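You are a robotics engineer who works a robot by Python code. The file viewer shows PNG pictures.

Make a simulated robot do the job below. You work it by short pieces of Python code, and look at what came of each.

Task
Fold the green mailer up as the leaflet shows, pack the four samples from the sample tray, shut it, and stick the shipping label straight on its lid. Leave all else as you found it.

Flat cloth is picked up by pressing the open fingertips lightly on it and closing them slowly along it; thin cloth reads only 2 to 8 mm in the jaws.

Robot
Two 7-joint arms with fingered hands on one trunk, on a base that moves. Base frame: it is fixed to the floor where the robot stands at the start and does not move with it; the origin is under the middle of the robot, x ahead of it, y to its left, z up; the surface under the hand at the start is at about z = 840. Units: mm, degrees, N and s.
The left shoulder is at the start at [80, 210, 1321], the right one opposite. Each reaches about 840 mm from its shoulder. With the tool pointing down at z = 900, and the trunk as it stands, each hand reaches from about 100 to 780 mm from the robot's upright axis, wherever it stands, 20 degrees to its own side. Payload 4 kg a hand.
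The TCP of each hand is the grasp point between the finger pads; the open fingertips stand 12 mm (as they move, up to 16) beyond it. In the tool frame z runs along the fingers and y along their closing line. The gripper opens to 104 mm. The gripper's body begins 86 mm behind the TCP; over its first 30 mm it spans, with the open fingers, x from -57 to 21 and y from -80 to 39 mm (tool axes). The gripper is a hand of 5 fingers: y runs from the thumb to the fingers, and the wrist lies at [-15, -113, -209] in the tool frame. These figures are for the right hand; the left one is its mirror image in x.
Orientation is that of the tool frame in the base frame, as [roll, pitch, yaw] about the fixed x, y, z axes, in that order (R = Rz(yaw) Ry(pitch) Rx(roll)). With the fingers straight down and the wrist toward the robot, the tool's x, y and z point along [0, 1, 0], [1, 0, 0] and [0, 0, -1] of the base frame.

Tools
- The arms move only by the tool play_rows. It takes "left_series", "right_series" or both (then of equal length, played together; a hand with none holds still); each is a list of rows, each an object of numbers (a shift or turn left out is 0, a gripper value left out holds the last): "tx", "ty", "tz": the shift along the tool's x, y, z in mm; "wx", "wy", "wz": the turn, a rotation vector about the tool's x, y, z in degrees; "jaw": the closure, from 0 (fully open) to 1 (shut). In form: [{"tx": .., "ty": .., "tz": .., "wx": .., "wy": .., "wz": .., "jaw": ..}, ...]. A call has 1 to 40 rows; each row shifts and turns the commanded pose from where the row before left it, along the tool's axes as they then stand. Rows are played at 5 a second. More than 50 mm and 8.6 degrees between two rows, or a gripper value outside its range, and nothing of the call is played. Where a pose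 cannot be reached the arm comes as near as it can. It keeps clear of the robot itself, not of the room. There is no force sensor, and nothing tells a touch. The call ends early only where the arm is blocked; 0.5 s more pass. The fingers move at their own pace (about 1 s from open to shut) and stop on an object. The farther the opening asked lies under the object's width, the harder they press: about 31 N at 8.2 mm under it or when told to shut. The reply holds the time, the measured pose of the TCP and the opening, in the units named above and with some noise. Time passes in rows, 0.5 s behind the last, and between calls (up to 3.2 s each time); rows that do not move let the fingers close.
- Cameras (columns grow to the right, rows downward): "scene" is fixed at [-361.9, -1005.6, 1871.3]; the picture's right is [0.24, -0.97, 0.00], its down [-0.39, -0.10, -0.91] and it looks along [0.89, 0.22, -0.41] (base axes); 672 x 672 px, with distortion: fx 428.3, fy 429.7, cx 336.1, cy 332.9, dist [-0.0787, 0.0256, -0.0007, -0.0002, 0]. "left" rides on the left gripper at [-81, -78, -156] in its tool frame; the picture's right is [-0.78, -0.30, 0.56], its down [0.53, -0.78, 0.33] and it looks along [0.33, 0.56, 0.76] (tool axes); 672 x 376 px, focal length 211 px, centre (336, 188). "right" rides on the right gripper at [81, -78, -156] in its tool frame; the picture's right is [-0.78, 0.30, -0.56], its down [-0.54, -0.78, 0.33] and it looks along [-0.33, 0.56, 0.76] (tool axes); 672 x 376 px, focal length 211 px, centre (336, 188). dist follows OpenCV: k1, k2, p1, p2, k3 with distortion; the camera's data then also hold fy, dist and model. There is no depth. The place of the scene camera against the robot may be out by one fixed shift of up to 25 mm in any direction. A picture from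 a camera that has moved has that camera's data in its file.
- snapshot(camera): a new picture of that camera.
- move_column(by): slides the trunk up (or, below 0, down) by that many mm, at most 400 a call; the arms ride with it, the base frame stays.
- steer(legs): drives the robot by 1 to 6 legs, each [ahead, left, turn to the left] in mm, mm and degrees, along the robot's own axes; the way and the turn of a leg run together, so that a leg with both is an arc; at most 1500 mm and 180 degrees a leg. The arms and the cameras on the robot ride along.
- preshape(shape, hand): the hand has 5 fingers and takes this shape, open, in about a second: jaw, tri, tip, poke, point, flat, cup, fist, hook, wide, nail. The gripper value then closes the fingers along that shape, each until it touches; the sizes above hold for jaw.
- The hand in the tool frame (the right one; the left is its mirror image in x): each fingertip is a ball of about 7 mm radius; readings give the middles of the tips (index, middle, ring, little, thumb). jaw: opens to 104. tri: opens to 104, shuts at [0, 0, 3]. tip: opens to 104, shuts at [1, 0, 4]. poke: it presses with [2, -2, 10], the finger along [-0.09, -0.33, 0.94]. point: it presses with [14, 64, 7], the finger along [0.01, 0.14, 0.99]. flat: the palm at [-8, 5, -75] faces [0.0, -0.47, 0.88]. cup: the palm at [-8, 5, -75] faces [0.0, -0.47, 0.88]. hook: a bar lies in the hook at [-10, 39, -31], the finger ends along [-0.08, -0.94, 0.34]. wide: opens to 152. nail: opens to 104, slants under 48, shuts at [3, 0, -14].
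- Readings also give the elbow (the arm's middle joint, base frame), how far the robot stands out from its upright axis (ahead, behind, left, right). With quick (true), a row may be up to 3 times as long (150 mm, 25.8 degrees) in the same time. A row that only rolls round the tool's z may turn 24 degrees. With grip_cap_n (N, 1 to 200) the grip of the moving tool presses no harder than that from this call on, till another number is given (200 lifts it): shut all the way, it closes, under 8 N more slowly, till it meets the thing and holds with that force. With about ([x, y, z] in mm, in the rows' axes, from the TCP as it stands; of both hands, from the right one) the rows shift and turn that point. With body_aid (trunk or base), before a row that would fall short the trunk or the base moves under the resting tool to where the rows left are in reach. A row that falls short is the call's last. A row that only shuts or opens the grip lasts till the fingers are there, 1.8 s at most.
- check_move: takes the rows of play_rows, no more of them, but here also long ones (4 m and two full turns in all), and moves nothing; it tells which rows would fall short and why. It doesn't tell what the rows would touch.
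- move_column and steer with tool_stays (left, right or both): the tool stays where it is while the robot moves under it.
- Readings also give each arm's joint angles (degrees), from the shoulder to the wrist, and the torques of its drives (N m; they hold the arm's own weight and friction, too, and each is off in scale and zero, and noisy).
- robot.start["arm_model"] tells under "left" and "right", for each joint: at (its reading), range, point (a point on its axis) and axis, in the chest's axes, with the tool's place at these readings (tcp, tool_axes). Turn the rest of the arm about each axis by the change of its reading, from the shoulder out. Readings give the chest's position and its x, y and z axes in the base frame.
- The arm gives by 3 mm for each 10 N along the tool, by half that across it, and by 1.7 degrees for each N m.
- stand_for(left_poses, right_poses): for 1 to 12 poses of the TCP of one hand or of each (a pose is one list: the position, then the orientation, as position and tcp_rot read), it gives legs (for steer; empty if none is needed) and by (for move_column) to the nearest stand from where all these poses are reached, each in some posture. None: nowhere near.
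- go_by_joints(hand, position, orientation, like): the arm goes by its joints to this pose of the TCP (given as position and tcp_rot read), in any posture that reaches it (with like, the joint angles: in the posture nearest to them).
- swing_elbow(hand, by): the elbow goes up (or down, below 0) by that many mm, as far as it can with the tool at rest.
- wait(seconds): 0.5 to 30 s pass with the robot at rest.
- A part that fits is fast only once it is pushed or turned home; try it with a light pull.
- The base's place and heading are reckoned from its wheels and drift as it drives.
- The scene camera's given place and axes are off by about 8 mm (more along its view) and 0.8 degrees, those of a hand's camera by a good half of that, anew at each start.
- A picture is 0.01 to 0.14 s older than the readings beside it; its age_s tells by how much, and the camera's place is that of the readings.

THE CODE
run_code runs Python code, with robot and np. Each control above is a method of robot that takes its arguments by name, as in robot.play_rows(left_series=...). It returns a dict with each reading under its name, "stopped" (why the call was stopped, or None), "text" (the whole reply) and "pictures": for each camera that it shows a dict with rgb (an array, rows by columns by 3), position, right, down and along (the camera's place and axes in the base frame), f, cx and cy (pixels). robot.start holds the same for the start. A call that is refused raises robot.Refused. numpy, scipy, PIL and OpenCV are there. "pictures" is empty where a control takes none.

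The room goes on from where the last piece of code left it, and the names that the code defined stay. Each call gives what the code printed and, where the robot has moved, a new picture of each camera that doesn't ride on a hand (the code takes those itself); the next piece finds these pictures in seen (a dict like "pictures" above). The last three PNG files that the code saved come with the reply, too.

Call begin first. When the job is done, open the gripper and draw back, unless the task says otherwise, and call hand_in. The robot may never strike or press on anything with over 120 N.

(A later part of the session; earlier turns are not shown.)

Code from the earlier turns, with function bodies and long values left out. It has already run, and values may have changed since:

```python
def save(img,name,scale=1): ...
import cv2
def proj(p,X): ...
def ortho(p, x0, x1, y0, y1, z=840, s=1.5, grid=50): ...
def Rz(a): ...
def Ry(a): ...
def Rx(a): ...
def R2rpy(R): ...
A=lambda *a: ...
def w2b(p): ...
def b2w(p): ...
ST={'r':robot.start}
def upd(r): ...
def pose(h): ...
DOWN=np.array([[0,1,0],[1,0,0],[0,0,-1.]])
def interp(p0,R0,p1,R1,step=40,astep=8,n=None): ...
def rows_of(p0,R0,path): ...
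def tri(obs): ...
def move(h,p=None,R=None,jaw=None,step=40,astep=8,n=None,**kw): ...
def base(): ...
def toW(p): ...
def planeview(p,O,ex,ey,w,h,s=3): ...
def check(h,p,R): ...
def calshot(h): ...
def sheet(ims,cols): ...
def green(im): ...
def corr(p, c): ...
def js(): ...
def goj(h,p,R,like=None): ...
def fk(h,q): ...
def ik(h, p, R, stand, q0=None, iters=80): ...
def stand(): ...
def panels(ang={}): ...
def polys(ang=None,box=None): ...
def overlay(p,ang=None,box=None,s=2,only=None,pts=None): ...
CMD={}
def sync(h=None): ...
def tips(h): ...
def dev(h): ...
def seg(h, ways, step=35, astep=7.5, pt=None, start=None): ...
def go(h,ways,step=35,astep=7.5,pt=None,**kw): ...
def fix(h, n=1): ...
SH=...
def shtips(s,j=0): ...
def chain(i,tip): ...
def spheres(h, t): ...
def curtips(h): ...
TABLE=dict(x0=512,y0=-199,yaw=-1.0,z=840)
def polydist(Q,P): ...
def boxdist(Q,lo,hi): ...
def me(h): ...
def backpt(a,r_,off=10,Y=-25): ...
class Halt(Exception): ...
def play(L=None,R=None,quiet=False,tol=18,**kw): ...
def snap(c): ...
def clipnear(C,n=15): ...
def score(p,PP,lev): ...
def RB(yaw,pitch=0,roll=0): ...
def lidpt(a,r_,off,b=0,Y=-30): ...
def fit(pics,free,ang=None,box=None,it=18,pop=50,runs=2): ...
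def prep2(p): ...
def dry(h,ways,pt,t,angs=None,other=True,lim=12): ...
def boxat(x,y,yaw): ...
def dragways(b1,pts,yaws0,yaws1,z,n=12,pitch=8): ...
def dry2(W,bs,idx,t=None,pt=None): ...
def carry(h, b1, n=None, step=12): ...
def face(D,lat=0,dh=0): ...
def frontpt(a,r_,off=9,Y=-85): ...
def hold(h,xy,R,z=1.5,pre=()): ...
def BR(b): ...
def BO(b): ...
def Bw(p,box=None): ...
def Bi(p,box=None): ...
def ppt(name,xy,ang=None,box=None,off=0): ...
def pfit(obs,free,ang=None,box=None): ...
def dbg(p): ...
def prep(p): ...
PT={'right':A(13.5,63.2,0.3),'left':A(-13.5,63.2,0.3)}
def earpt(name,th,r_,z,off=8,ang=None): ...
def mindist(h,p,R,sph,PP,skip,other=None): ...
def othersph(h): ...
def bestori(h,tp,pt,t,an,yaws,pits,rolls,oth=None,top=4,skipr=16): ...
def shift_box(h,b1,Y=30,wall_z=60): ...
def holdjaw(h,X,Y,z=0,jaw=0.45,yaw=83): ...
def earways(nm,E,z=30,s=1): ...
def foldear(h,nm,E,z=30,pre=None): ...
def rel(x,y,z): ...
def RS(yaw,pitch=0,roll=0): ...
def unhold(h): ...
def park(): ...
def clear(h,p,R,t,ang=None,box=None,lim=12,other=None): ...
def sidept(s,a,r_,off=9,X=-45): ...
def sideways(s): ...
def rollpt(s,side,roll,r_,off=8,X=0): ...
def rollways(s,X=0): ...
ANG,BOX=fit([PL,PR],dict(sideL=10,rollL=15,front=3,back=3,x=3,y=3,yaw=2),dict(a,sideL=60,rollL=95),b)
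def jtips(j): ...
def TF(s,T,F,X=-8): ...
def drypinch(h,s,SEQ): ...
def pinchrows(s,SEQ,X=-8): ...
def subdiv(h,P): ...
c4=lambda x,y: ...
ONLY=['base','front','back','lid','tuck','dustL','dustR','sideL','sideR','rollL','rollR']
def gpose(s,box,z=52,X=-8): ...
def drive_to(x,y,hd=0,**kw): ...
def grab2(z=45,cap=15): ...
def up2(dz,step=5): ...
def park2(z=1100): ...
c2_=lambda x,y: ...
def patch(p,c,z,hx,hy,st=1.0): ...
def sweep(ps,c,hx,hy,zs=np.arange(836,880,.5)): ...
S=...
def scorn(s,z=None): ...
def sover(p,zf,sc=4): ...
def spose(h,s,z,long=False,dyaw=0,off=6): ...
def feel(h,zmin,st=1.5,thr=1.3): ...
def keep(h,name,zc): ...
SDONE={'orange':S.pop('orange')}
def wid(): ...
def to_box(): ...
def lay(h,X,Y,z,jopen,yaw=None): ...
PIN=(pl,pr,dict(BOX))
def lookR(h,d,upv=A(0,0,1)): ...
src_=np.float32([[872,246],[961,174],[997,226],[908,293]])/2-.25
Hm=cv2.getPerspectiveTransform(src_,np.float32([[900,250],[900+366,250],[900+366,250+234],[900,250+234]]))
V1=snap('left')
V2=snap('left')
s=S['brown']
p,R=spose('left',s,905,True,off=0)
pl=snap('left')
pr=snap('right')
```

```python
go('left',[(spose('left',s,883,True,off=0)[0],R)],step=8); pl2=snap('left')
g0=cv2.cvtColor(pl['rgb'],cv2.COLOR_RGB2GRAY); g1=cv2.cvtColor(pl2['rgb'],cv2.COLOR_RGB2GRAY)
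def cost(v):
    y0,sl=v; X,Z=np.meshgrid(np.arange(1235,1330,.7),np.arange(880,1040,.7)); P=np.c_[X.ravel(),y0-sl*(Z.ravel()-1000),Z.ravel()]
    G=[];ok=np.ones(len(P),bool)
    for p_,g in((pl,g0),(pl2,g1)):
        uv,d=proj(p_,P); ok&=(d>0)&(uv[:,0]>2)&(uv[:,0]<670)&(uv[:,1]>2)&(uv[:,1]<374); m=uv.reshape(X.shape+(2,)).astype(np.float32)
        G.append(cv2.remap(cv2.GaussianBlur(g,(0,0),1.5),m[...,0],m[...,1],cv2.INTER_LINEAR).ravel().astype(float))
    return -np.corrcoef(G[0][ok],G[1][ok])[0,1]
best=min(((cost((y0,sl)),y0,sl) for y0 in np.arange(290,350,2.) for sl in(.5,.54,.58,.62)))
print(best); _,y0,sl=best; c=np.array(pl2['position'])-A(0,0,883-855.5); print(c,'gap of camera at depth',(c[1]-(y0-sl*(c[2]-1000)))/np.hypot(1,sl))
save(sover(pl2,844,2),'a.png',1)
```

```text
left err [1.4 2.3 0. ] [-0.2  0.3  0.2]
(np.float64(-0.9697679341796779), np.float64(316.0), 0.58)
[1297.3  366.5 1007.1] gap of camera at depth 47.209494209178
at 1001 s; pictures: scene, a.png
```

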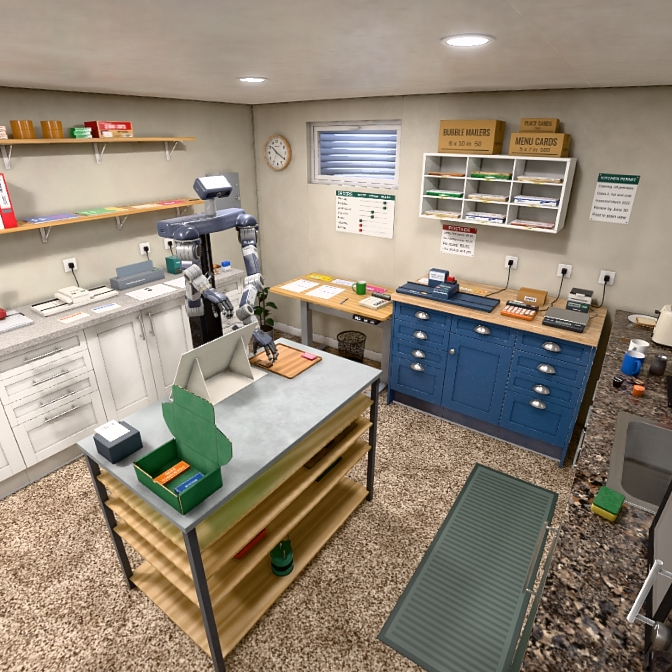

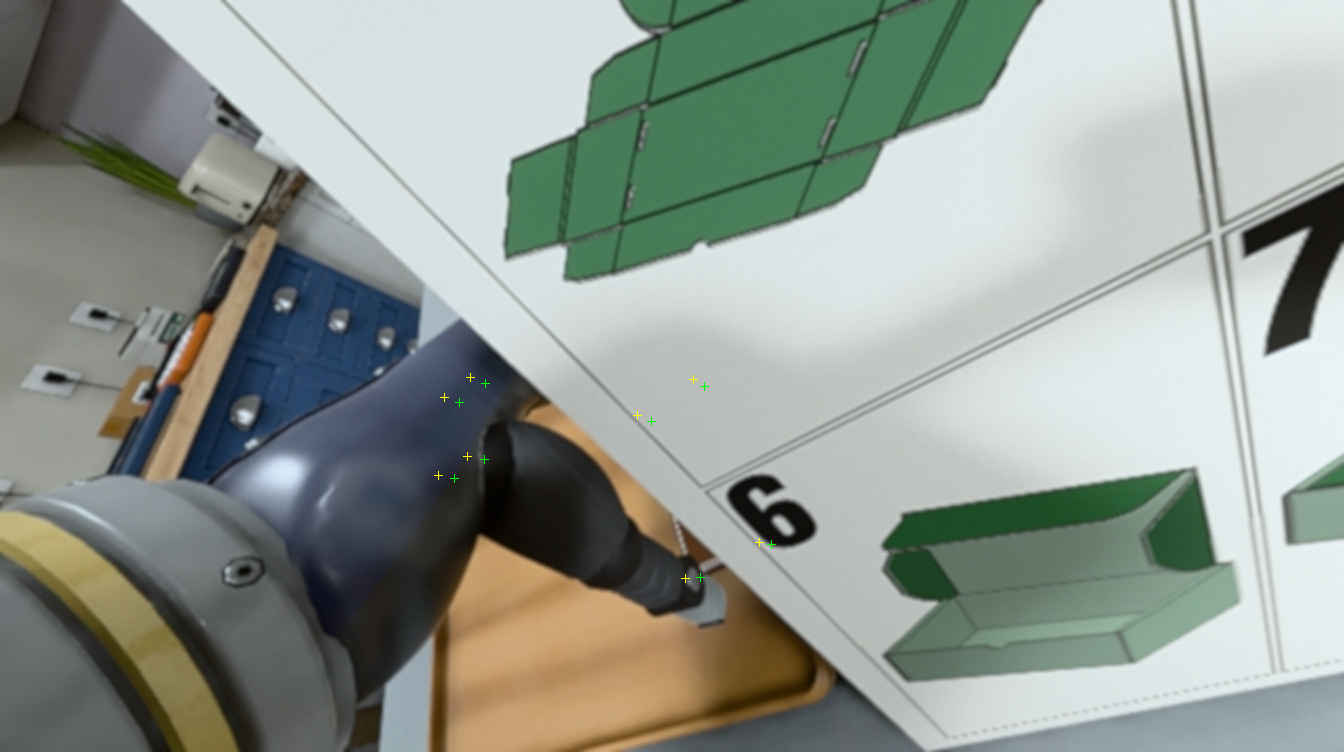

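```python
fix('left'); p=spose('left',s,862,True,off=0)[0]
go('left',[(p,R)],step=6); fix('left')
go('left',[(p-A(0,0,5),R)],step=2.5); print(tips('left'))
go('left',[(p-A(0,0,6.5),R)],step=2.5); print(tips('left'))
go('left',[(None,None,1.0)]*6,grip_cap_n=10); print(wid(),tips('left'))
go('left',[(p+A(0,0,12),R),(p+A(15,4,25),R),(p+A(70,15,50),R)],step=7); print(wid(),tips('left'))
pl=snap('left'); save(pl['rgb'],'a.png',2)
```

```text
left fixed (array([-1.9, -1.7,  0.3]), array([ 0.1, -0.2,  0.2]))
  left err [-0.9 -1.9 -0.3] [ 0.1 -0.2  0.2]
  left fixed (array([-0.5,  0.4,  0.4]), array([-0.1,  0.1, -0.4]))
  left err [-0.3 -0.3 -0.3] [-0.1  0.1 -0.4]
[[1374.8  226.3  853.9]
 [1392.2  227.1  852.9]
 [1408.8  226.5  856.8]
 [1423.6  227.8  876. ]
 [1382.9  344.7  854.9]]
  left err [-0.6 -0.3 -0.6] [-0.1  0.1 -0.4]
[[1374.5  226.2  852.1]
 [1391.8  227.1  851.1]
 [1408.4  226.5  855. ]
 [1423.3  227.7  874.2]
 [1382.6  344.7  853.1]]
  left err [-0.6 -0.3 -0.6] [-0.1  0.1 -0.4]
(86.4, 65.5) [[1374.6  234.9  852.1]
 [1391.3  234.6  851.2]
 [1408.2  238.1  855.1]
 [1423.8  238.6  870. ]
 [1382.7  333.9  852.1]]
  left err [-0.3 -0.2  0.5] [-0.1  0.1 -0.4]
(85.8, 65.5) [[1444.9  250.1  909.7]
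 [1461.6  249.7  908.8]
 [1478.5  253.2  912.7]
 [1494.2  253.8  927.6]
 [1453.7  349.9  909.7]]
at 1012 s; pictures: scene, a.png
```

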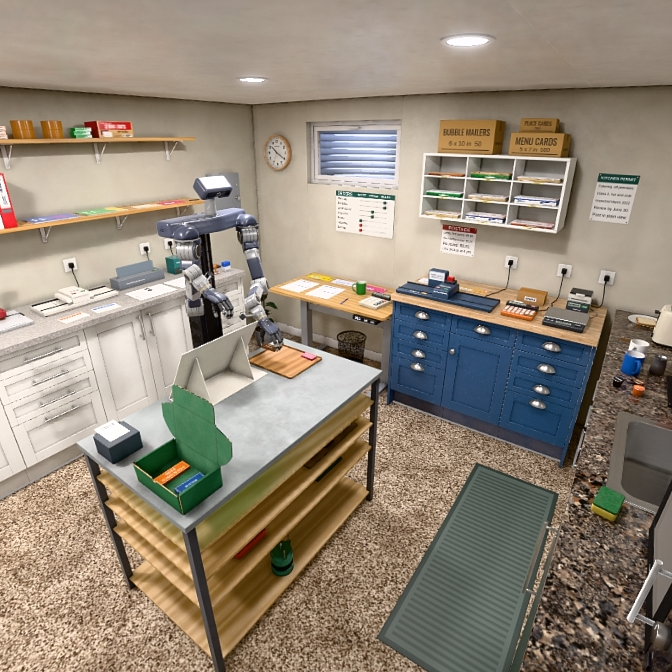

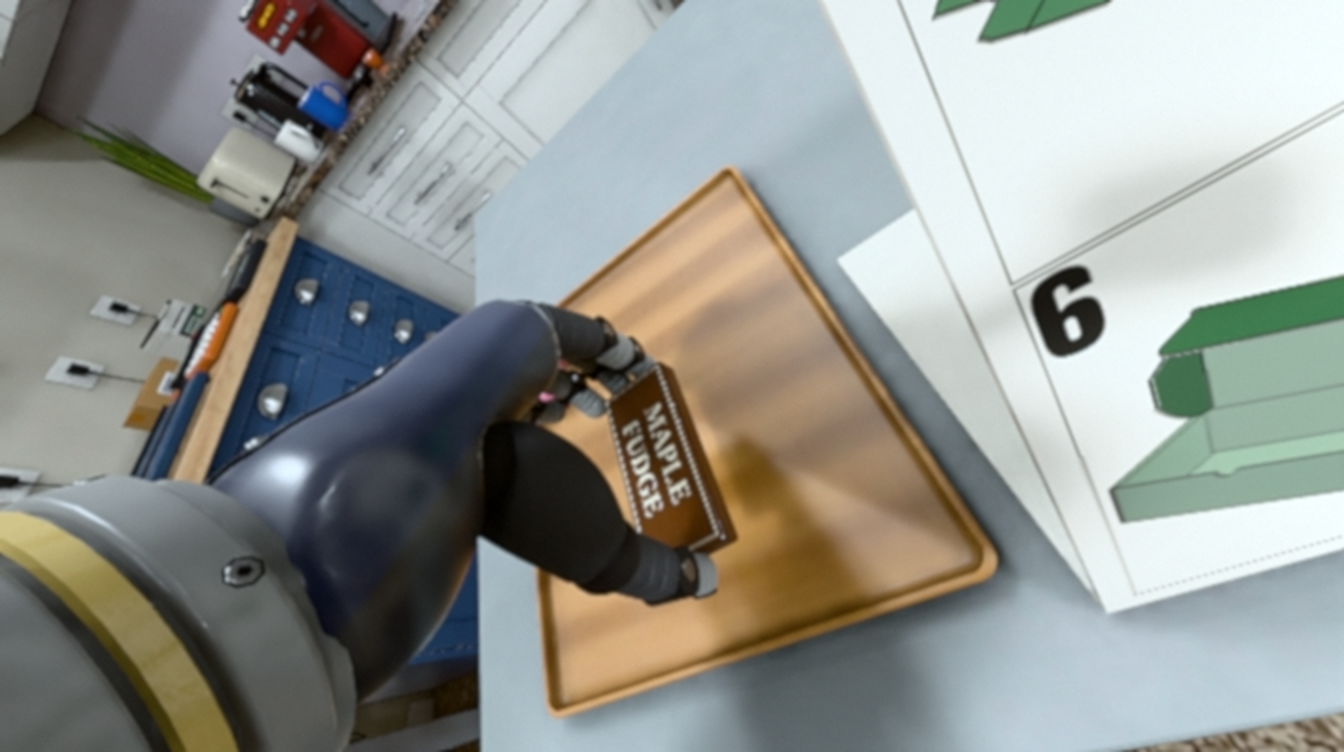

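```python
SDONE['brown']=S.pop('brown')
go('left',[(CMD['left'][0]+A(100,40,90),None),(rel(350,250,1100),RS(-10,0))],step=22)
drive_to(1660,765,-90)
s=S['pink']; p,R=spose('right',s,900,True,off=2)
go('right',[(A(1530,380,1080),Rz(-85)@DOWN,0.15),(p+A(-10,30,100),R),(p+A(-45,-35,10),R)],step=25); V1=snap('right')
go('right',[(p,R)],step=25); fix('right'); V2=snap('right')
print(sweep([V1,V2],s['c'],12,28))
save(np.hstack([ortho(V1,1500,1640,50,230,857,4,25),ortho(V2,1500,1640,50,230,857,4,25)]),'a.png',1)
```

```text
left err [ 0.9 -0.2  0. ] [-0.2 -0.1 -0.1]
base [1658.4  762.7  -90.3] None
  right err [-1.5  1.7  0.1] [ 0.3 -0.   0. ]
  right err [-2.3  0.2 -0.6] [ 0.2 -0.   0. ]
  right fixed (array([-0.7,  0.5,  2. ]), array([-0.2, -0.3, -0. ]))
(np.float64(857.0), 0.62)
at 1026 s; pictures: scene, a.png
```

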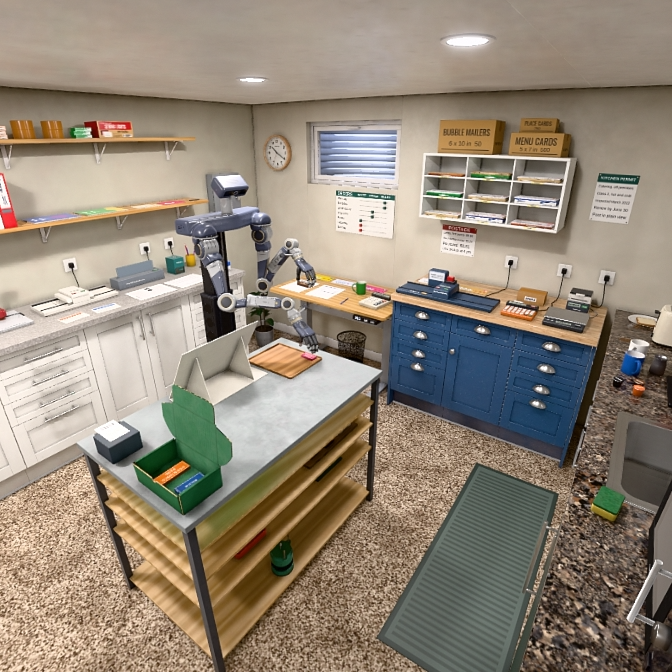

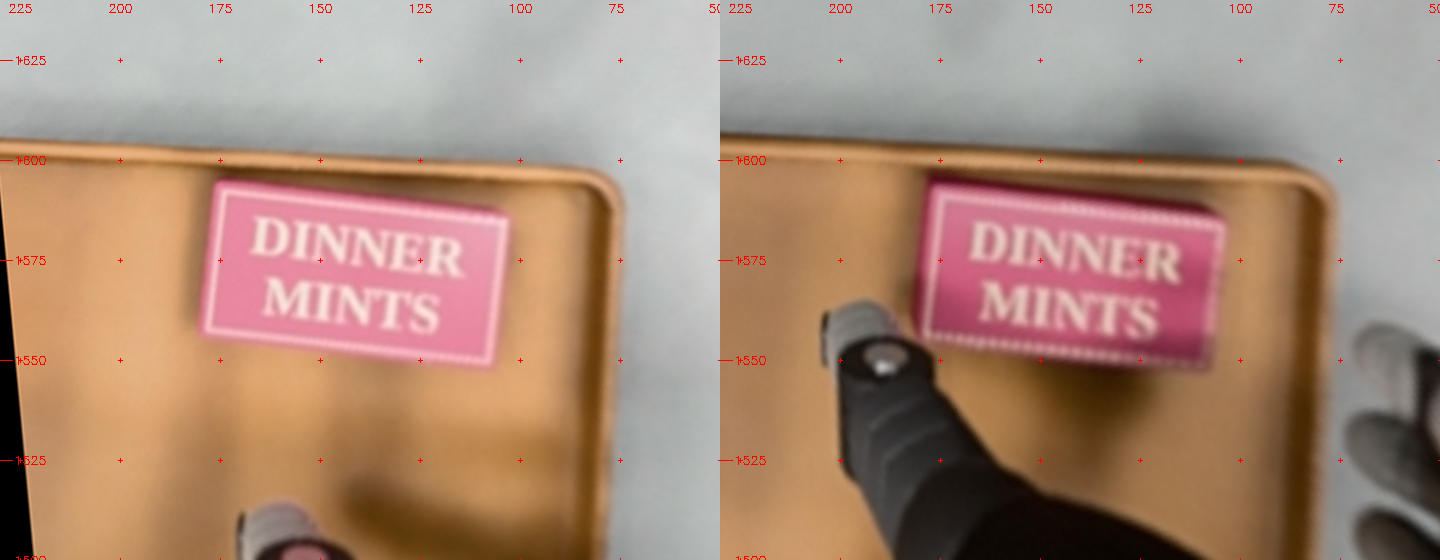

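```python
S['pink'].update(c=A(1571.5,142.5,857),a=83.8,L=73.5); s=S['pink']
p,R=spose('right',s,868,True,off=2)
go('right',[(p+A(0,0,12),R,0.21),(p,R)],step=8); fix('right'); print(tips('right'))
go('right',[(p-A(0,0,8),R)],step=3)
go('right',[(p-A(0,0,12.5),R)],step=2.5); print(tips('right'))
assert dev('right')[0][2]<2
go('right',[(None,None,1.0)]*6,grip_cap_n=10); print(wid(),tips('right'))
go('right',[(p+A(0,0,12),R),(p+A(-10,20,45),R)],step=7); print(wid(),tips('right'))
pl=snap('left');pr=snap('right'); save(np.vstack([pl['rgb'],pr['rgb']]),'a.png',2)
```

```text
right err [0.6 0.2 1.7] [-0.1 -0.3  0.2]
  right fixed (array([-0.3, -0. , -0.5]), array([-0.3,  0.1, -0.2]))
[[1574.1   94.3  864.2]
 [1557.6   95.6  864.1]
 [1540.8   96.7  868. ]
 [1526.   101.5  881.7]
 [1578.8  190.7  864.5]]
  right err [ 1.1 -1.6 -1.8] [-0.3  0.1 -0.2]
  right err [ 1.  -1.7  0.5] [-0.4  0.2 -0.2]
[[1575.3   92.7  852.8]
 [1558.9   93.9  852.7]
 [1542.1   95.   856.6]
 [1527.3   99.9  870.4]
 [1580.   189.1  853. ]]
  right err [ 1.  -1.8  0.4] [-0.4  0.2 -0.2]
(85.7, 71.0) [[1575.8   97.7  852.4]
 [1559.1   99.   852.7]
 [1541.9  101.9  856. ]
 [1529.4  109.4  867.3]
 [1578.9  182.1  852.6]]
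  right err [ 0.9  0.5 -1. ] [ 0.1  0.4 -0.4]
(85.7, 70.9) [[1565.4  120.   908.1]
 [1548.8  121.5  908.5]
 [1532.6  124.3  912. ]
 [1518.5  132.   923.4]
 [1568.8  204.5  909.1]]
at 1035 s; pictures: scene, a.png
```

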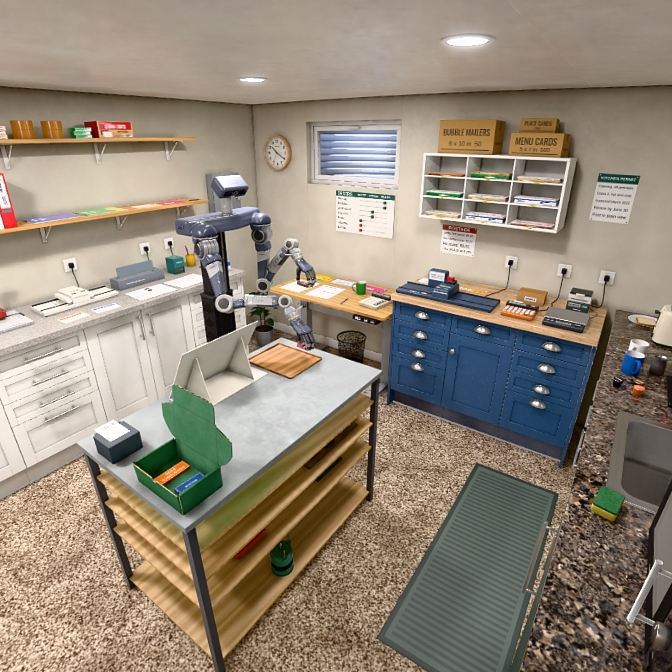

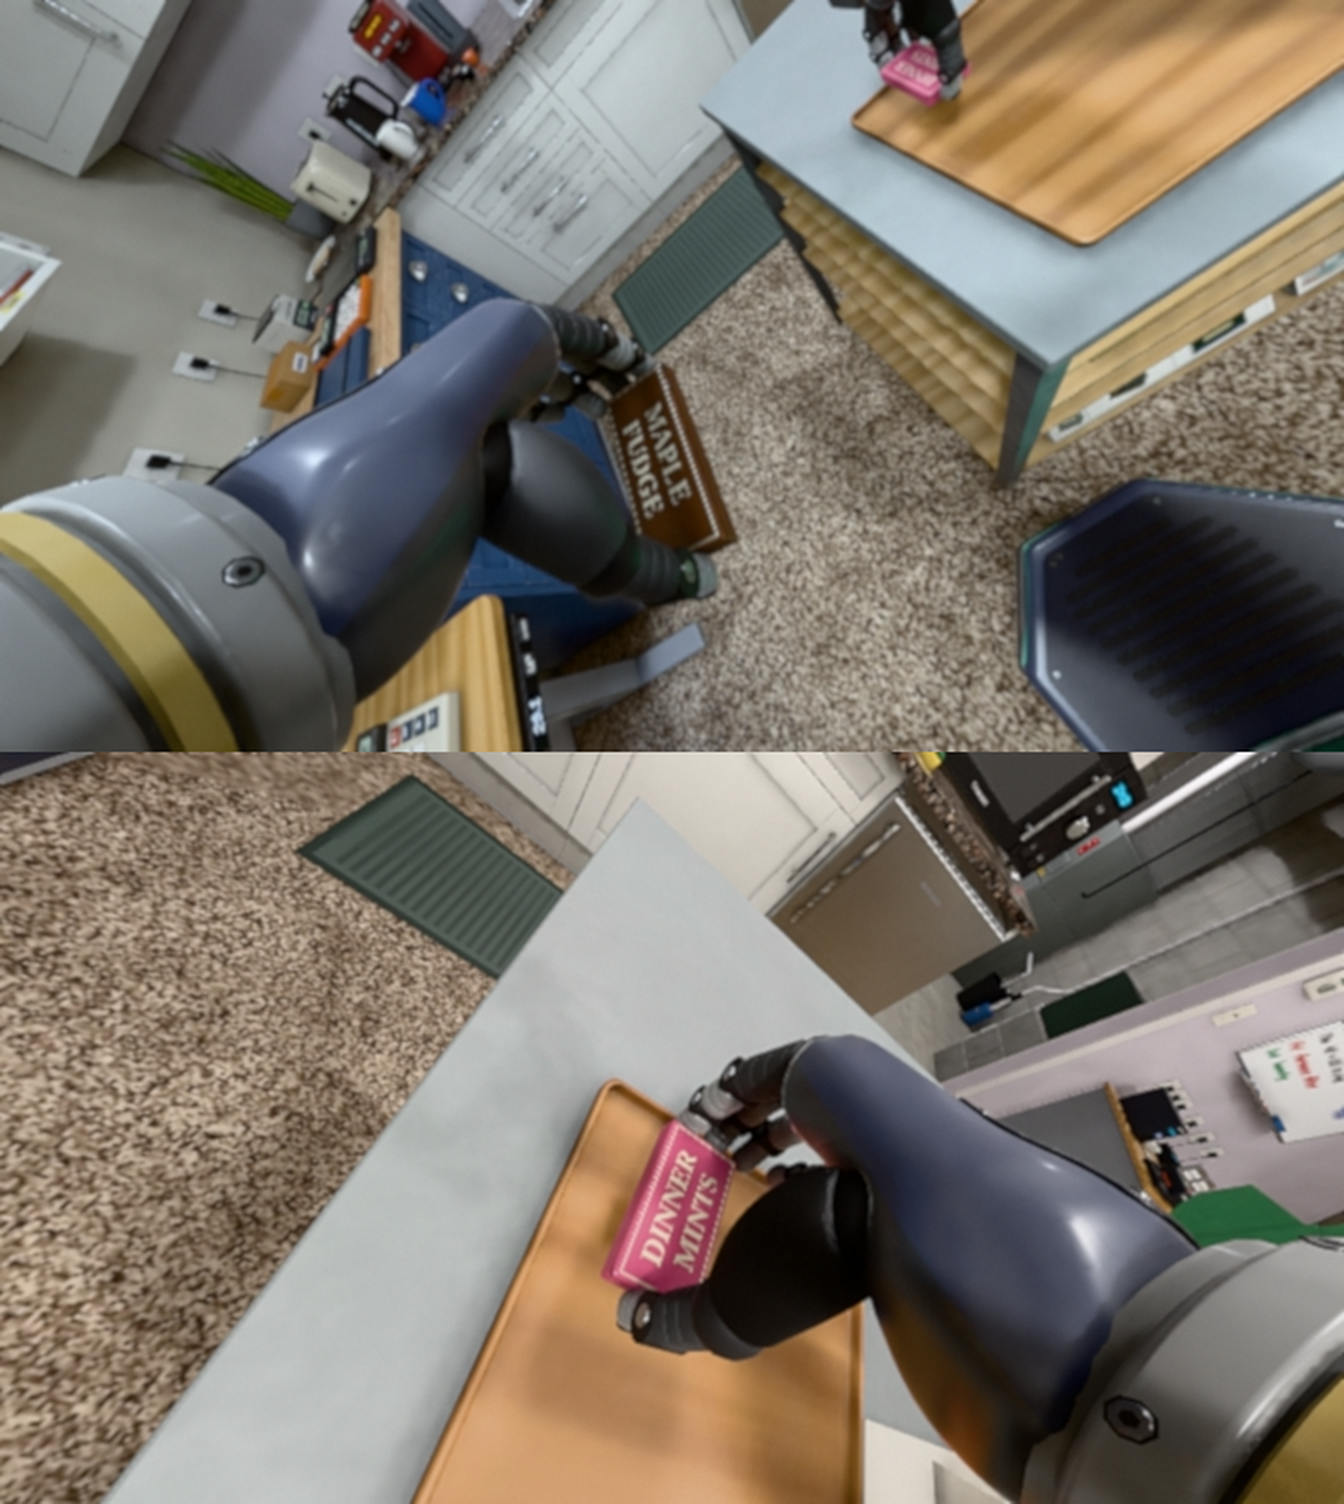

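```python
SDONE['pink']=S.pop('pink')
go('right',[(CMD['right'][0]+A(-20,40,80),None),(A(1500,380,1080),Rz(-85)@DOWN),(rel(350,-250,1100),RS(10,0))],step=22)
drive_to(1640,850,-90); to_box()
pl=snap('left');pr=snap('right')
a,b=fit([pl,pr],dict(x=14,y=14,yaw=2.5,back=1.5,lid=2)); ANG.update(a);BOX.update(b)
save(np.vstack([overlay(pl,only=ONLY),overlay(pr,only=ONLY)]),'a.png',0.7)
def topview(p,z,box=None,s=3,w=130,d=90,grid=20):
    b=box or BOX; im=planeview(p,Bw([d,w,z],b),Rz(b['yaw'])@A(0,-1,0),Rz(b['yaw'])@A(-1,0,0),2*w,2*d,s).copy()
    if grid:
        for X in range(-(d//grid)*grid,d,grid):
            cv2.putText(im,str(X),(0,int((d-X)*s)+4),0,.35,(255,255,0),1)
            for Y in range(-(w//grid)*grid,w,grid): cv2.drawMarker(im,(int((w-Y)*s),int((d-X)*s)),(255,255,0),0,3,1)
        for Y in range(-(w//grid)*grid,w,grid): cv2.putText(im,str(Y),(int((w-Y)*s)-10,10),0,.35,(255,255,0),1)
    return im
save(np.hstack([topview(PIN[0],14,PIN[2]),topview(PIN[1],14,PIN[2])]),'b.png',1)
```

```text
right err [ 3.3 -0.4  0.7] [ 0.1  0.2 -0.3]
base [1643.5  852.5  -89.9] None
base [1392.3  859.1  -89.8] None
base [406.4 894.9 -91.4] None
(86.6, 69.6)
base [101.2 827.9   1.1] None
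base [115.3 -47.4   0. ] None
(86.9, 70.0)
fit {'x': 583.1, 'y': -32.0, 'yaw': -3.8, 'back': 85.0, 'lid': 2.3} [7382, 7377] spread [0.1 0.2 0.  0.3 0.4]
at 1058 s; pictures: scene, a.png, b.png
```

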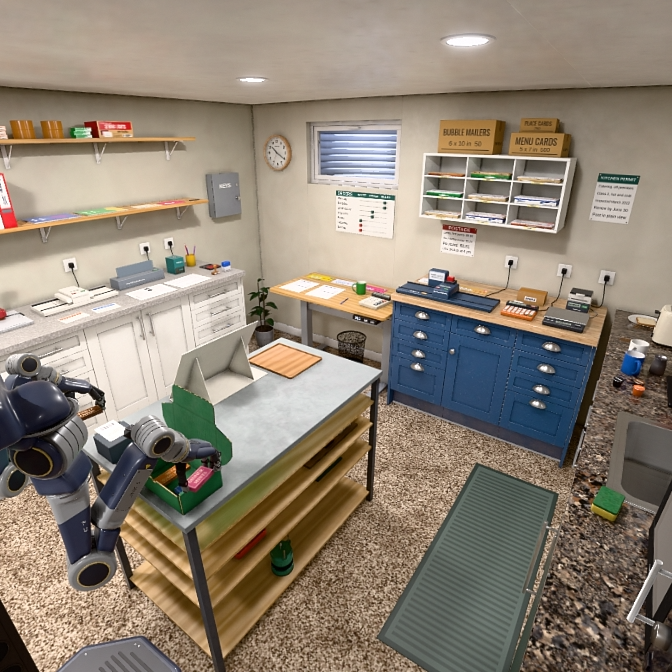

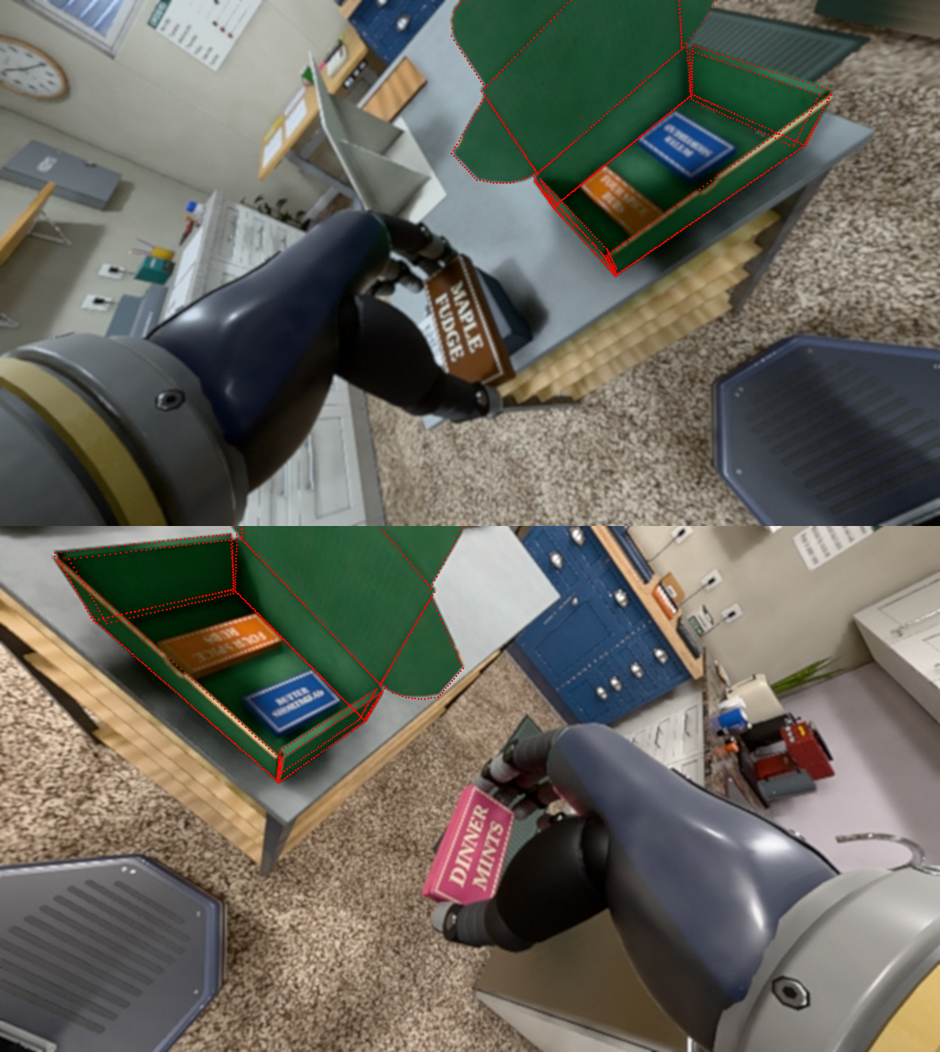

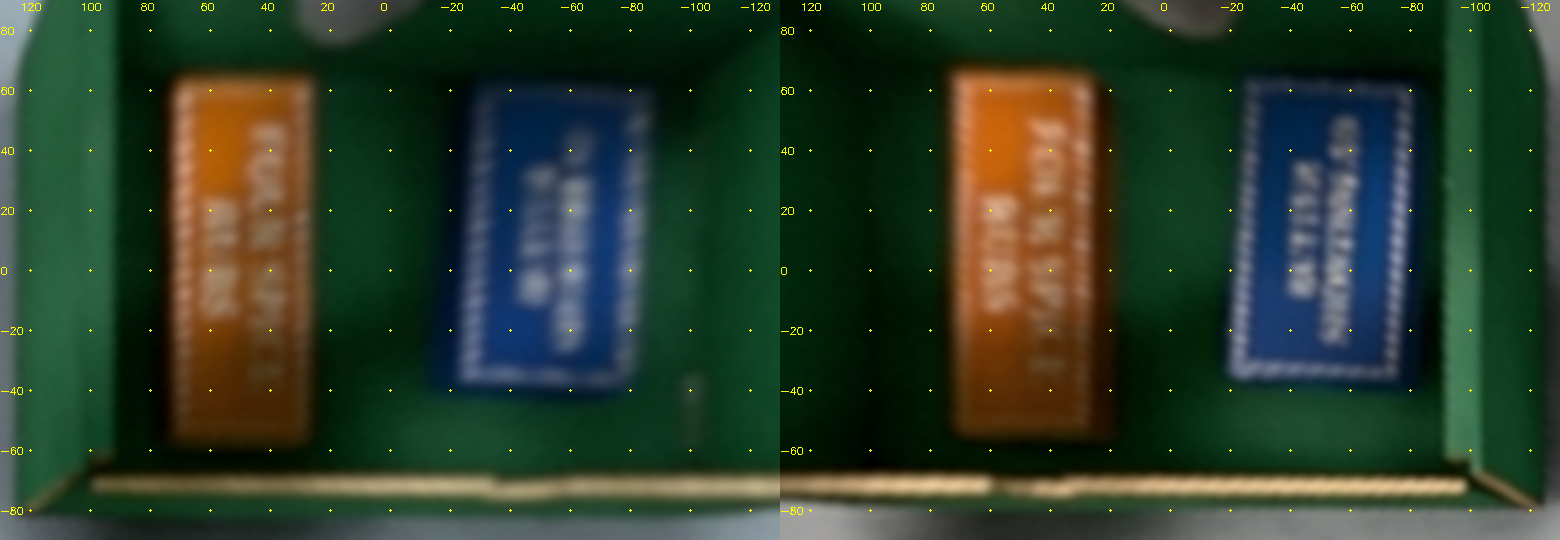

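```python
TABLE.update(x0=Bw([-108,-159,0])[0],y0=Bw([-108,-159,0])[1],yaw=BOX['yaw'])
upd(robot.move_column(by=-50)); face(440,0,0)
play(L=seg('left',[(Bw([-30,90,200]),RB(-10))],step=22),R=seg('right',[(Bw([-50,-190,200]),RB(15))],step=22))
pl=snap('left');pr=snap('right')
a,b=fit([pl,pr],dict(x=5,y=5,yaw=1.5,back=1.5,lid=2)); ANG.update(a);BOX.update(b)
save(np.vstack([overlay(pl,only=ONLY),overlay(pr,only=ONLY)]),'a.png',0.7)
save(np.hstack([topview(pl,14),topview(pr,14)]),'b.png',1)
for h,Y,j in(('left',3,.08),('right',-48,.2)):
    for z in (20,50,100):
        R=RB(0); p=Bw([2,Y,z]); print(h,clear(h,p,R,jtips(j),lim=20),ik(h,p,R,stand(),ST['r'][h+'_joint angles'])[1:])
```

```text
base [141.1  -3.1  -4.1] None
  left err [-0.8 -2.8  2.9] [ 0.1  0.1 -0.1]
  right err [-2.6 -4.   0.5] [ 0.2 -0.1 -0. ]
fit {'x': 583.1, 'y': -31.5, 'yaw': -3.8, 'back': 83.6, 'lid': 1.4} [10958, 10951] spread [0.  0.  0.  0.3 0.3]
left {'base': ('middle2', 8), 'front': ('thumb1', 14), 'back': ('middle0', 6), 'lid': ('middle0', 19), 'TABLE': ('middle2', 10)} (np.float64(1.435033586045794e-13), np.float64(47.29399666823312), array([ 256.6,  195.8, 1018.6]))
left {'front': ('thumb1', 15), 'back': ('middle1', 10), 'lid': ('middle0', 10)} (np.float64(1.6417852560702558e-13), np.float64(41.994767078009914), array([ 261.8,  191.5, 1019.1]))
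left {'lid': ('middle0', 14)} (np.float64(8.252415521998997e-14), np.float64(33.06733103944755), array([ 274.4,  178.8, 1021.3]))
right {'base': ('middle2', 8), 'front': ('thumb1', 17), 'back': ('middle0', 8), 'sideR': ('little0', 20), 'stripR': ('little0', 13), 'rollR': ('little0', 13), 'earBR': ('little0', 17), 'TABLE': ('middle2', 11)} (np.float64(1.6140428288623168e-13), np.float64(49.65015837185396), array([ 208.9, -230.7, 1017.8]))
right {'front': ('thumb1', 18), 'back': ('middle0', 12), 'lid': ('middle0', 12), 'stripR': ('little1', 14), 'rollR': ('little1', 14), 'earBR': ('little1', 19)} (np.float64(1.8852829216231159e-13), np.float64(43.97153574787055), array([ 216.6, -230.6, 1018.1]))
right {'lid': ('middle0', 16)} (np.float64(1.2141759591084923e-13), np.float64(34.21831229908949), array([ 236.3, -227.5, 1019.5]))
at 1063 s; pictures: scene, a.png, b.png
```

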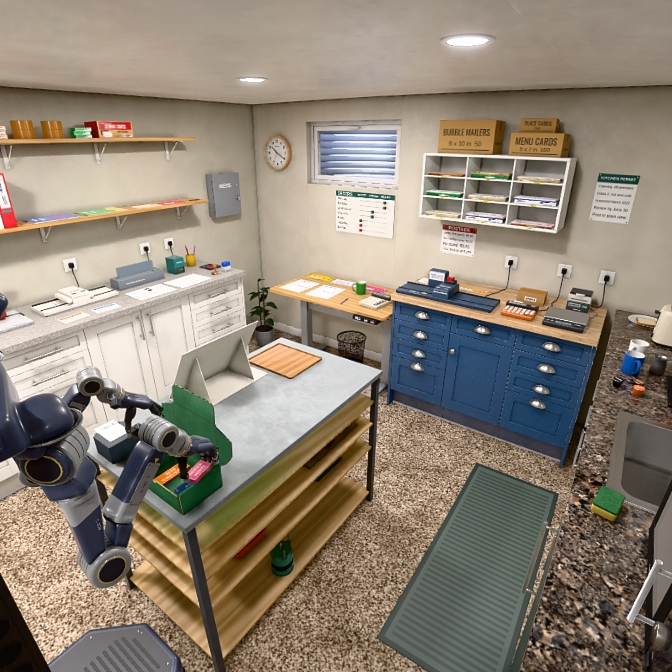

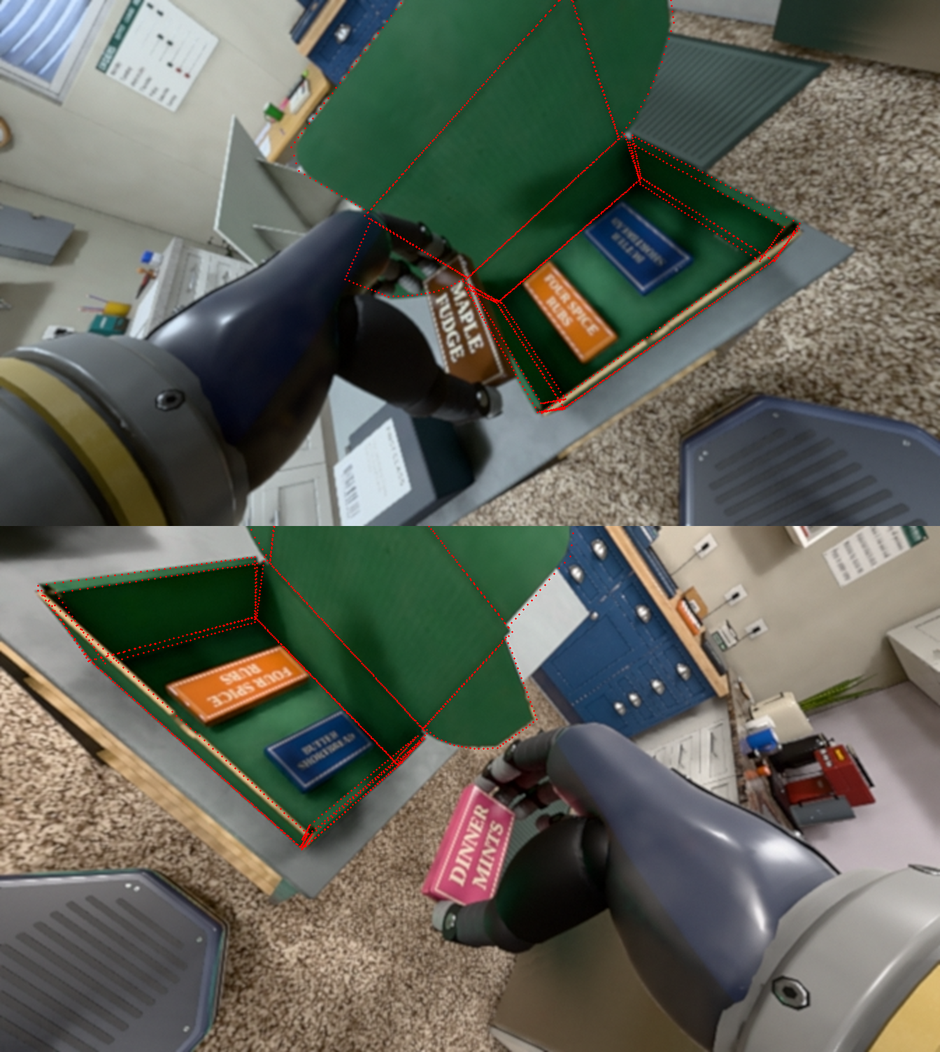

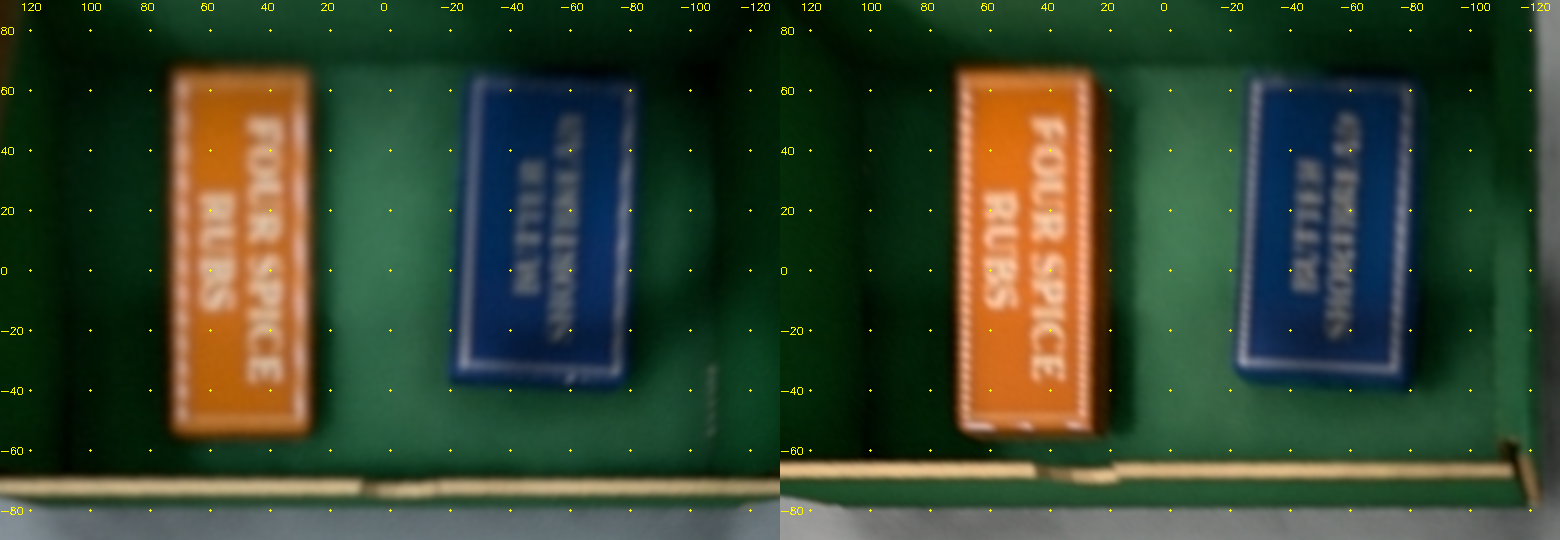

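```python
def lay2(h,X,Y,z,jopen):
    s=1 if h=='left' else -1; R=RB(0)
    go(h,[(Bw([X-12,Y,160]),R),(Bw([X,Y,105]),R)],step=20,quiet=True); fix(h)
    go(h,[(Bw([X,Y,z+14]),R)],step=14,quiet=True); fix(h)
    go(h,[(Bw([X,Y,z+4]),R)],step=4); go(h,[(Bw([X,Y,z]),R)],step=2); pic=snap(h)
    go(h,[(None,None,jopen)]*4)
    go(h,[(Bw([X,Y,z+20]),R),(Bw([X-3,Y,120]),R),(Bw([-50,s*190,200]),RB(-s*15))],step=16); return pic
p1=lay2('left',2,2.5,21.5,0.07)
p2=lay2('right',10,-50,27.5,0.2)
play(L=seg('left',[(Bw([-30,110,190]),RB(-20))],step=22),R=seg('right',[(Bw([-50,-190,200]),RB(15))],step=22))
pl=snap('left');pr=snap('right')
save(np.vstack([np.hstack([p1['rgb'],p2['rgb']]),np.hstack([pl['rgb'],pr['rgb']])]),'a.png',1)
save(np.hstack([topview(pl,14),topview(pr,14)]),'b.png',1)
```

```text
left fixed (array([ 0.9, -0.6, -1.4]), array([ 0. ,  0.2, -0.1]))
  left fixed (array([ 2.9, -0.4,  0.2]), array([0. , 0.3, 0.3]))
  left err [0.8 0.  0.9] [0.  0.3 0.3]
  left err [ 2.1 -0.2  0.7] [0.  0.2 0.3]
  left err [ 1.6 -0.3  0.3] [0.1 0.2 0.3]
  left err [ 0.4 -0.6  0.8] [-0.1  0.3  0.2]
  right fixed (array([ 1.2,  0.1, -0.3]), array([-0.2,  0.3,  0. ]))
  right fixed (array([0.9, 1.7, 0.5]), array([ 0.1, -0.1,  0.1]))
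  right err [-0.9  1.4 -0.1] [ 0.1 -0.1  0.1]
  right err [0.2 0.6 2.3] [-0.  -0.4 -0. ]
  right err [0.2 0.7 2. ] [-0.  -0.6  0.1]
  right err [-1.4 -0.   0.2] [ 0.5 -0.2 -0.2]
  left err [ 3.  -0.6  0.5] [0.2 0.1 0.3]
  right err [-1.6 -0.1  0.7] [ 0.4 -0.1 -0.2]
at 1092 s; pictures: scene, a.png, b.png
```

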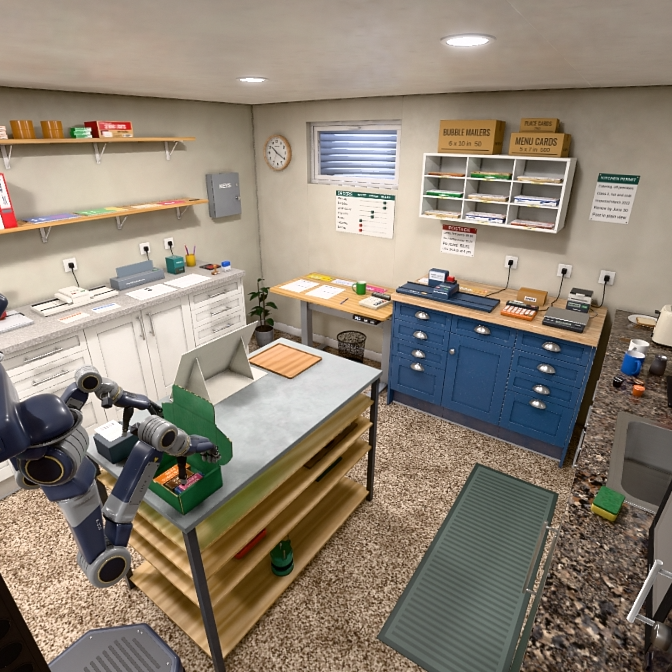

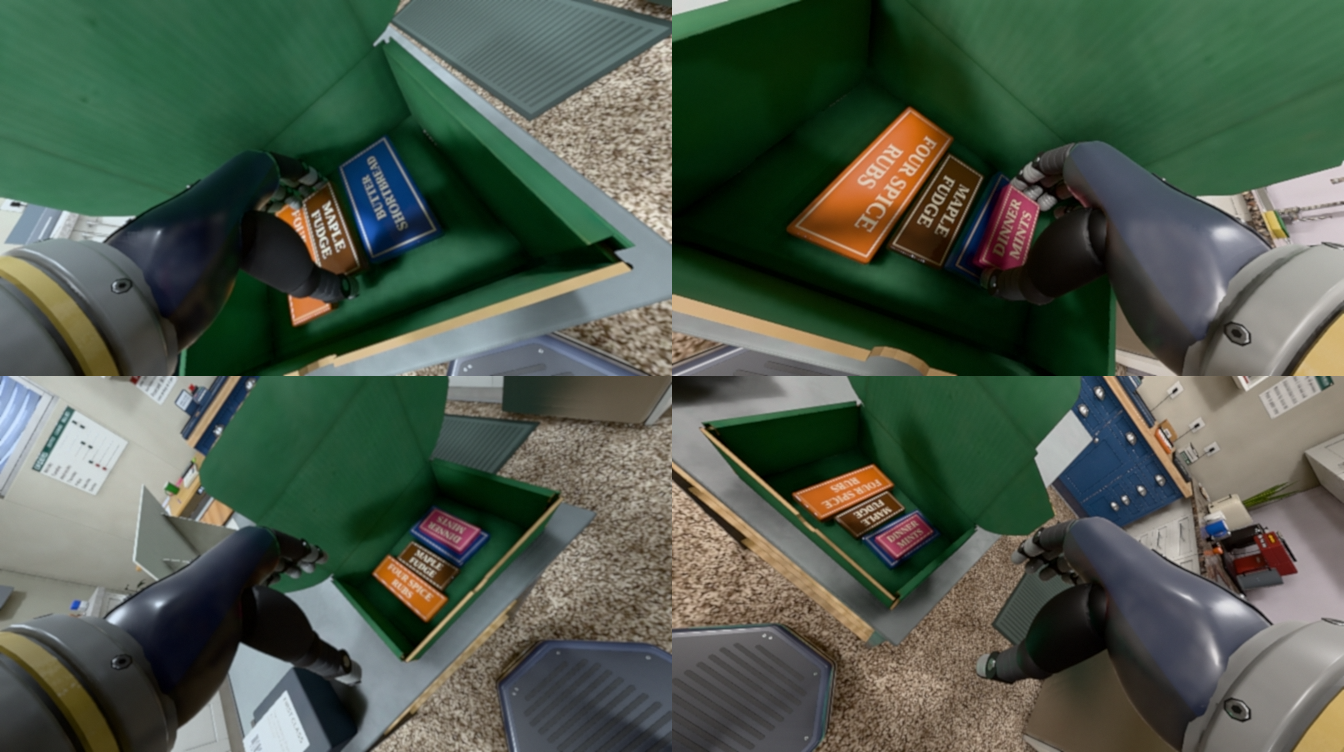

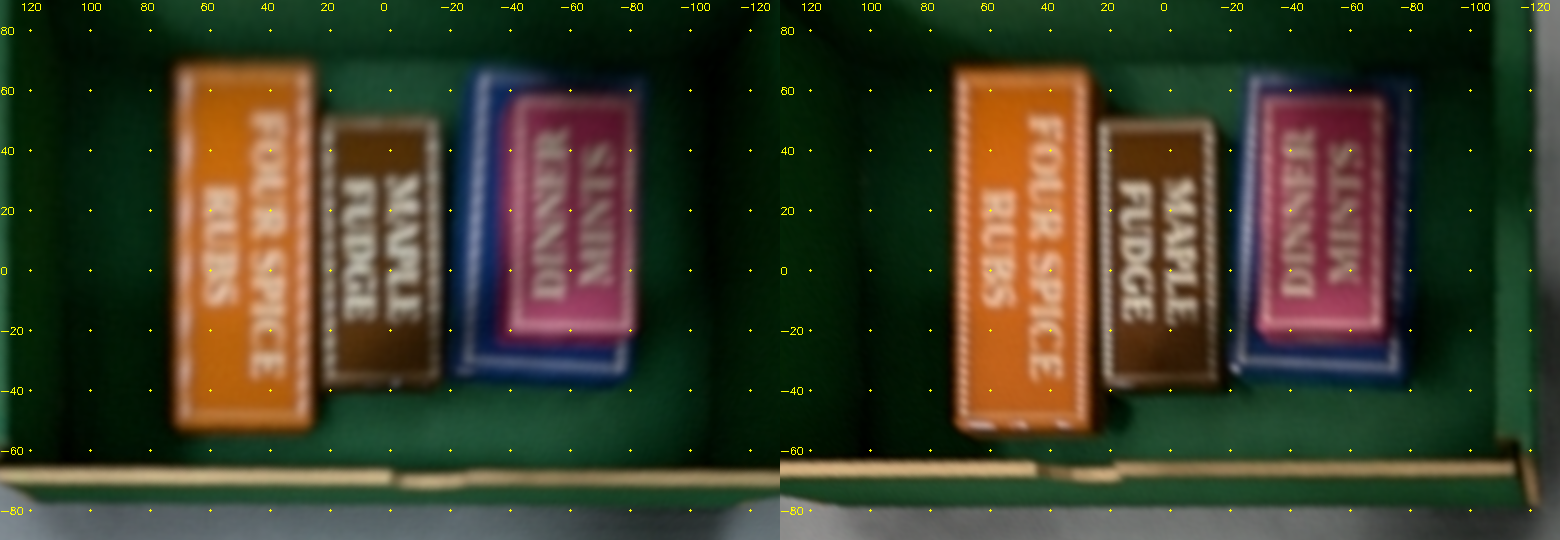

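```python
ANG.update(dustL=0,dustR=0,tuck=0)
def dustpt(s,th,a_=52,b_=100,off=8,ang=None):
    n='dustL' if s>0 else 'dustR'; an=dict(ANG if ang is None else ang); an[n]=th
    return ppt(n,(a_,-s*b_),an,off=-off)
def tuckpose(Y,a_=25,ang=None):
    an=ANG if ang is None else ang; tot=an['back']+an['lid']+an['tuck']
    R=RB(0,90-tot); return ppt('tuck',(a_,Y),an)-R@A(0,0,3.5),R
pt_=np.array(SH['point'],float)
for cz in (1400,1460):
  for D in (440,500):
    sp=Bw([-D,0,0]); st=A(sp[0],sp[1],BOX['yaw'],cz)
    p,R=tuckpose(-30); print(cz,D,'hold',ik('right',p,R,st,ST['r']['right_joint angles']))
print(clear('right',p,R,jtips(.97)),clear('right',p,R,jtips(.6)))
P_,r_,_=spheres('right',jtips(.97)); oth=(P_@R.T+p,r_)
for th in (0,30,60,90,115,140):
    print(th,Bi(dustpt(1,th)),bestori('left',dustpt(1,th),PT['left'],pt_,dict(ANG,dustL=th),range(-130,-40,15),range(-60,1,20),[0],oth,top=5))
```

```text
1400 440 hold (array([  7.5,  44.7, -49. ,  85.5,  12.4, -91.1,  42.7]), np.float64(1.3782514501251927e-13), np.float64(23.91293582684618), array([ 402.4, -271.7, 1178. ]))
1400 500 hold (array([  4.6,  52.8, -47.6,  70.2,  17.2, -83.3,  40.2]), np.float64(8.881784197001252e-14), np.float64(31.71125029488195), array([ 374. , -261.6, 1208.6]))
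1460 440 hold (array([ -1.5,  33.1, -33.8,  81.1,   0.1, -82.6,  35.1]), np.float64(1.5110522836989117e-13), np.float64(32.38705969525097), array([ 357.2, -234.5, 1200.2]))
1460 500 hold (array([ -0.9,  44. , -37.3,  65.7,   7.2, -75.8,  35.6]), np.float64(1.5506282723830503e-13), np.float64(39.18032291443612), array([ 344.1, -235.6, 1233.9]))
{'tuck': ('index2', 1)} {}
0 [102.1 163.5 177.4] [(np.float64(8.1), -130, -60, 0), (np.float64(5.5), -130, -40, 0), (np.float64(5.2), -115, -60, 0), (np.float64(3.3), -115, -40, 0), (np.float64(2.2), -130, -20, 0)]
30 [ 75.1 160.5 179.8] [(np.float64(11.8), -130, -60, 0), (np.float64(10.4), -115, -60, 0), (np.float64(8.3), -130, -40, 0), (np.float64(8.2), -100, -60, 0), (np.float64(7.3), -115, -40, 0)]
60 [ 53.2 144.4 181.7] [(np.float64(12.6), -115, -60, 0), (np.float64(12.1), -100, -60, 0), (np.float64(12.1), -130, -60, 0), (np.float64(9.0), -115, -40, 0), (np.float64(8.7), -100, -40, 0)]
90 [ 42.3 119.5 182.7] [(np.float64(12.5), -100, -60, 0), (np.float64(11.1), -115, -60, 0), (np.float64(9.5), -85, -40, 0), (np.float64(9.2), -70, -40, 0), (np.float64(9.1), -100, -40, 0)]
115 [ 43.8  96.8 182.6] [(np.float64(9.9), -55, -40, 0), (np.float64(9.9), -100, -60, 0), (np.float64(9.8), -70, -40, 0), (np.float64(8.8), -85, -40, 0), (np.float64(7.3), -100, -40, 0)]
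140 [ 54.7  76.8 181.6] [(np.float64(9.6), -55, -40, 0), (np.float64(8.2), -70, -40, 0), (np.float64(6.3), -85, -40, 0), (np.float64(5.2), -55, -20, 0), (np.float64(4.4), -70, -20, 0)]
at 1092 s; pictures: none, as the robot has not moved
```

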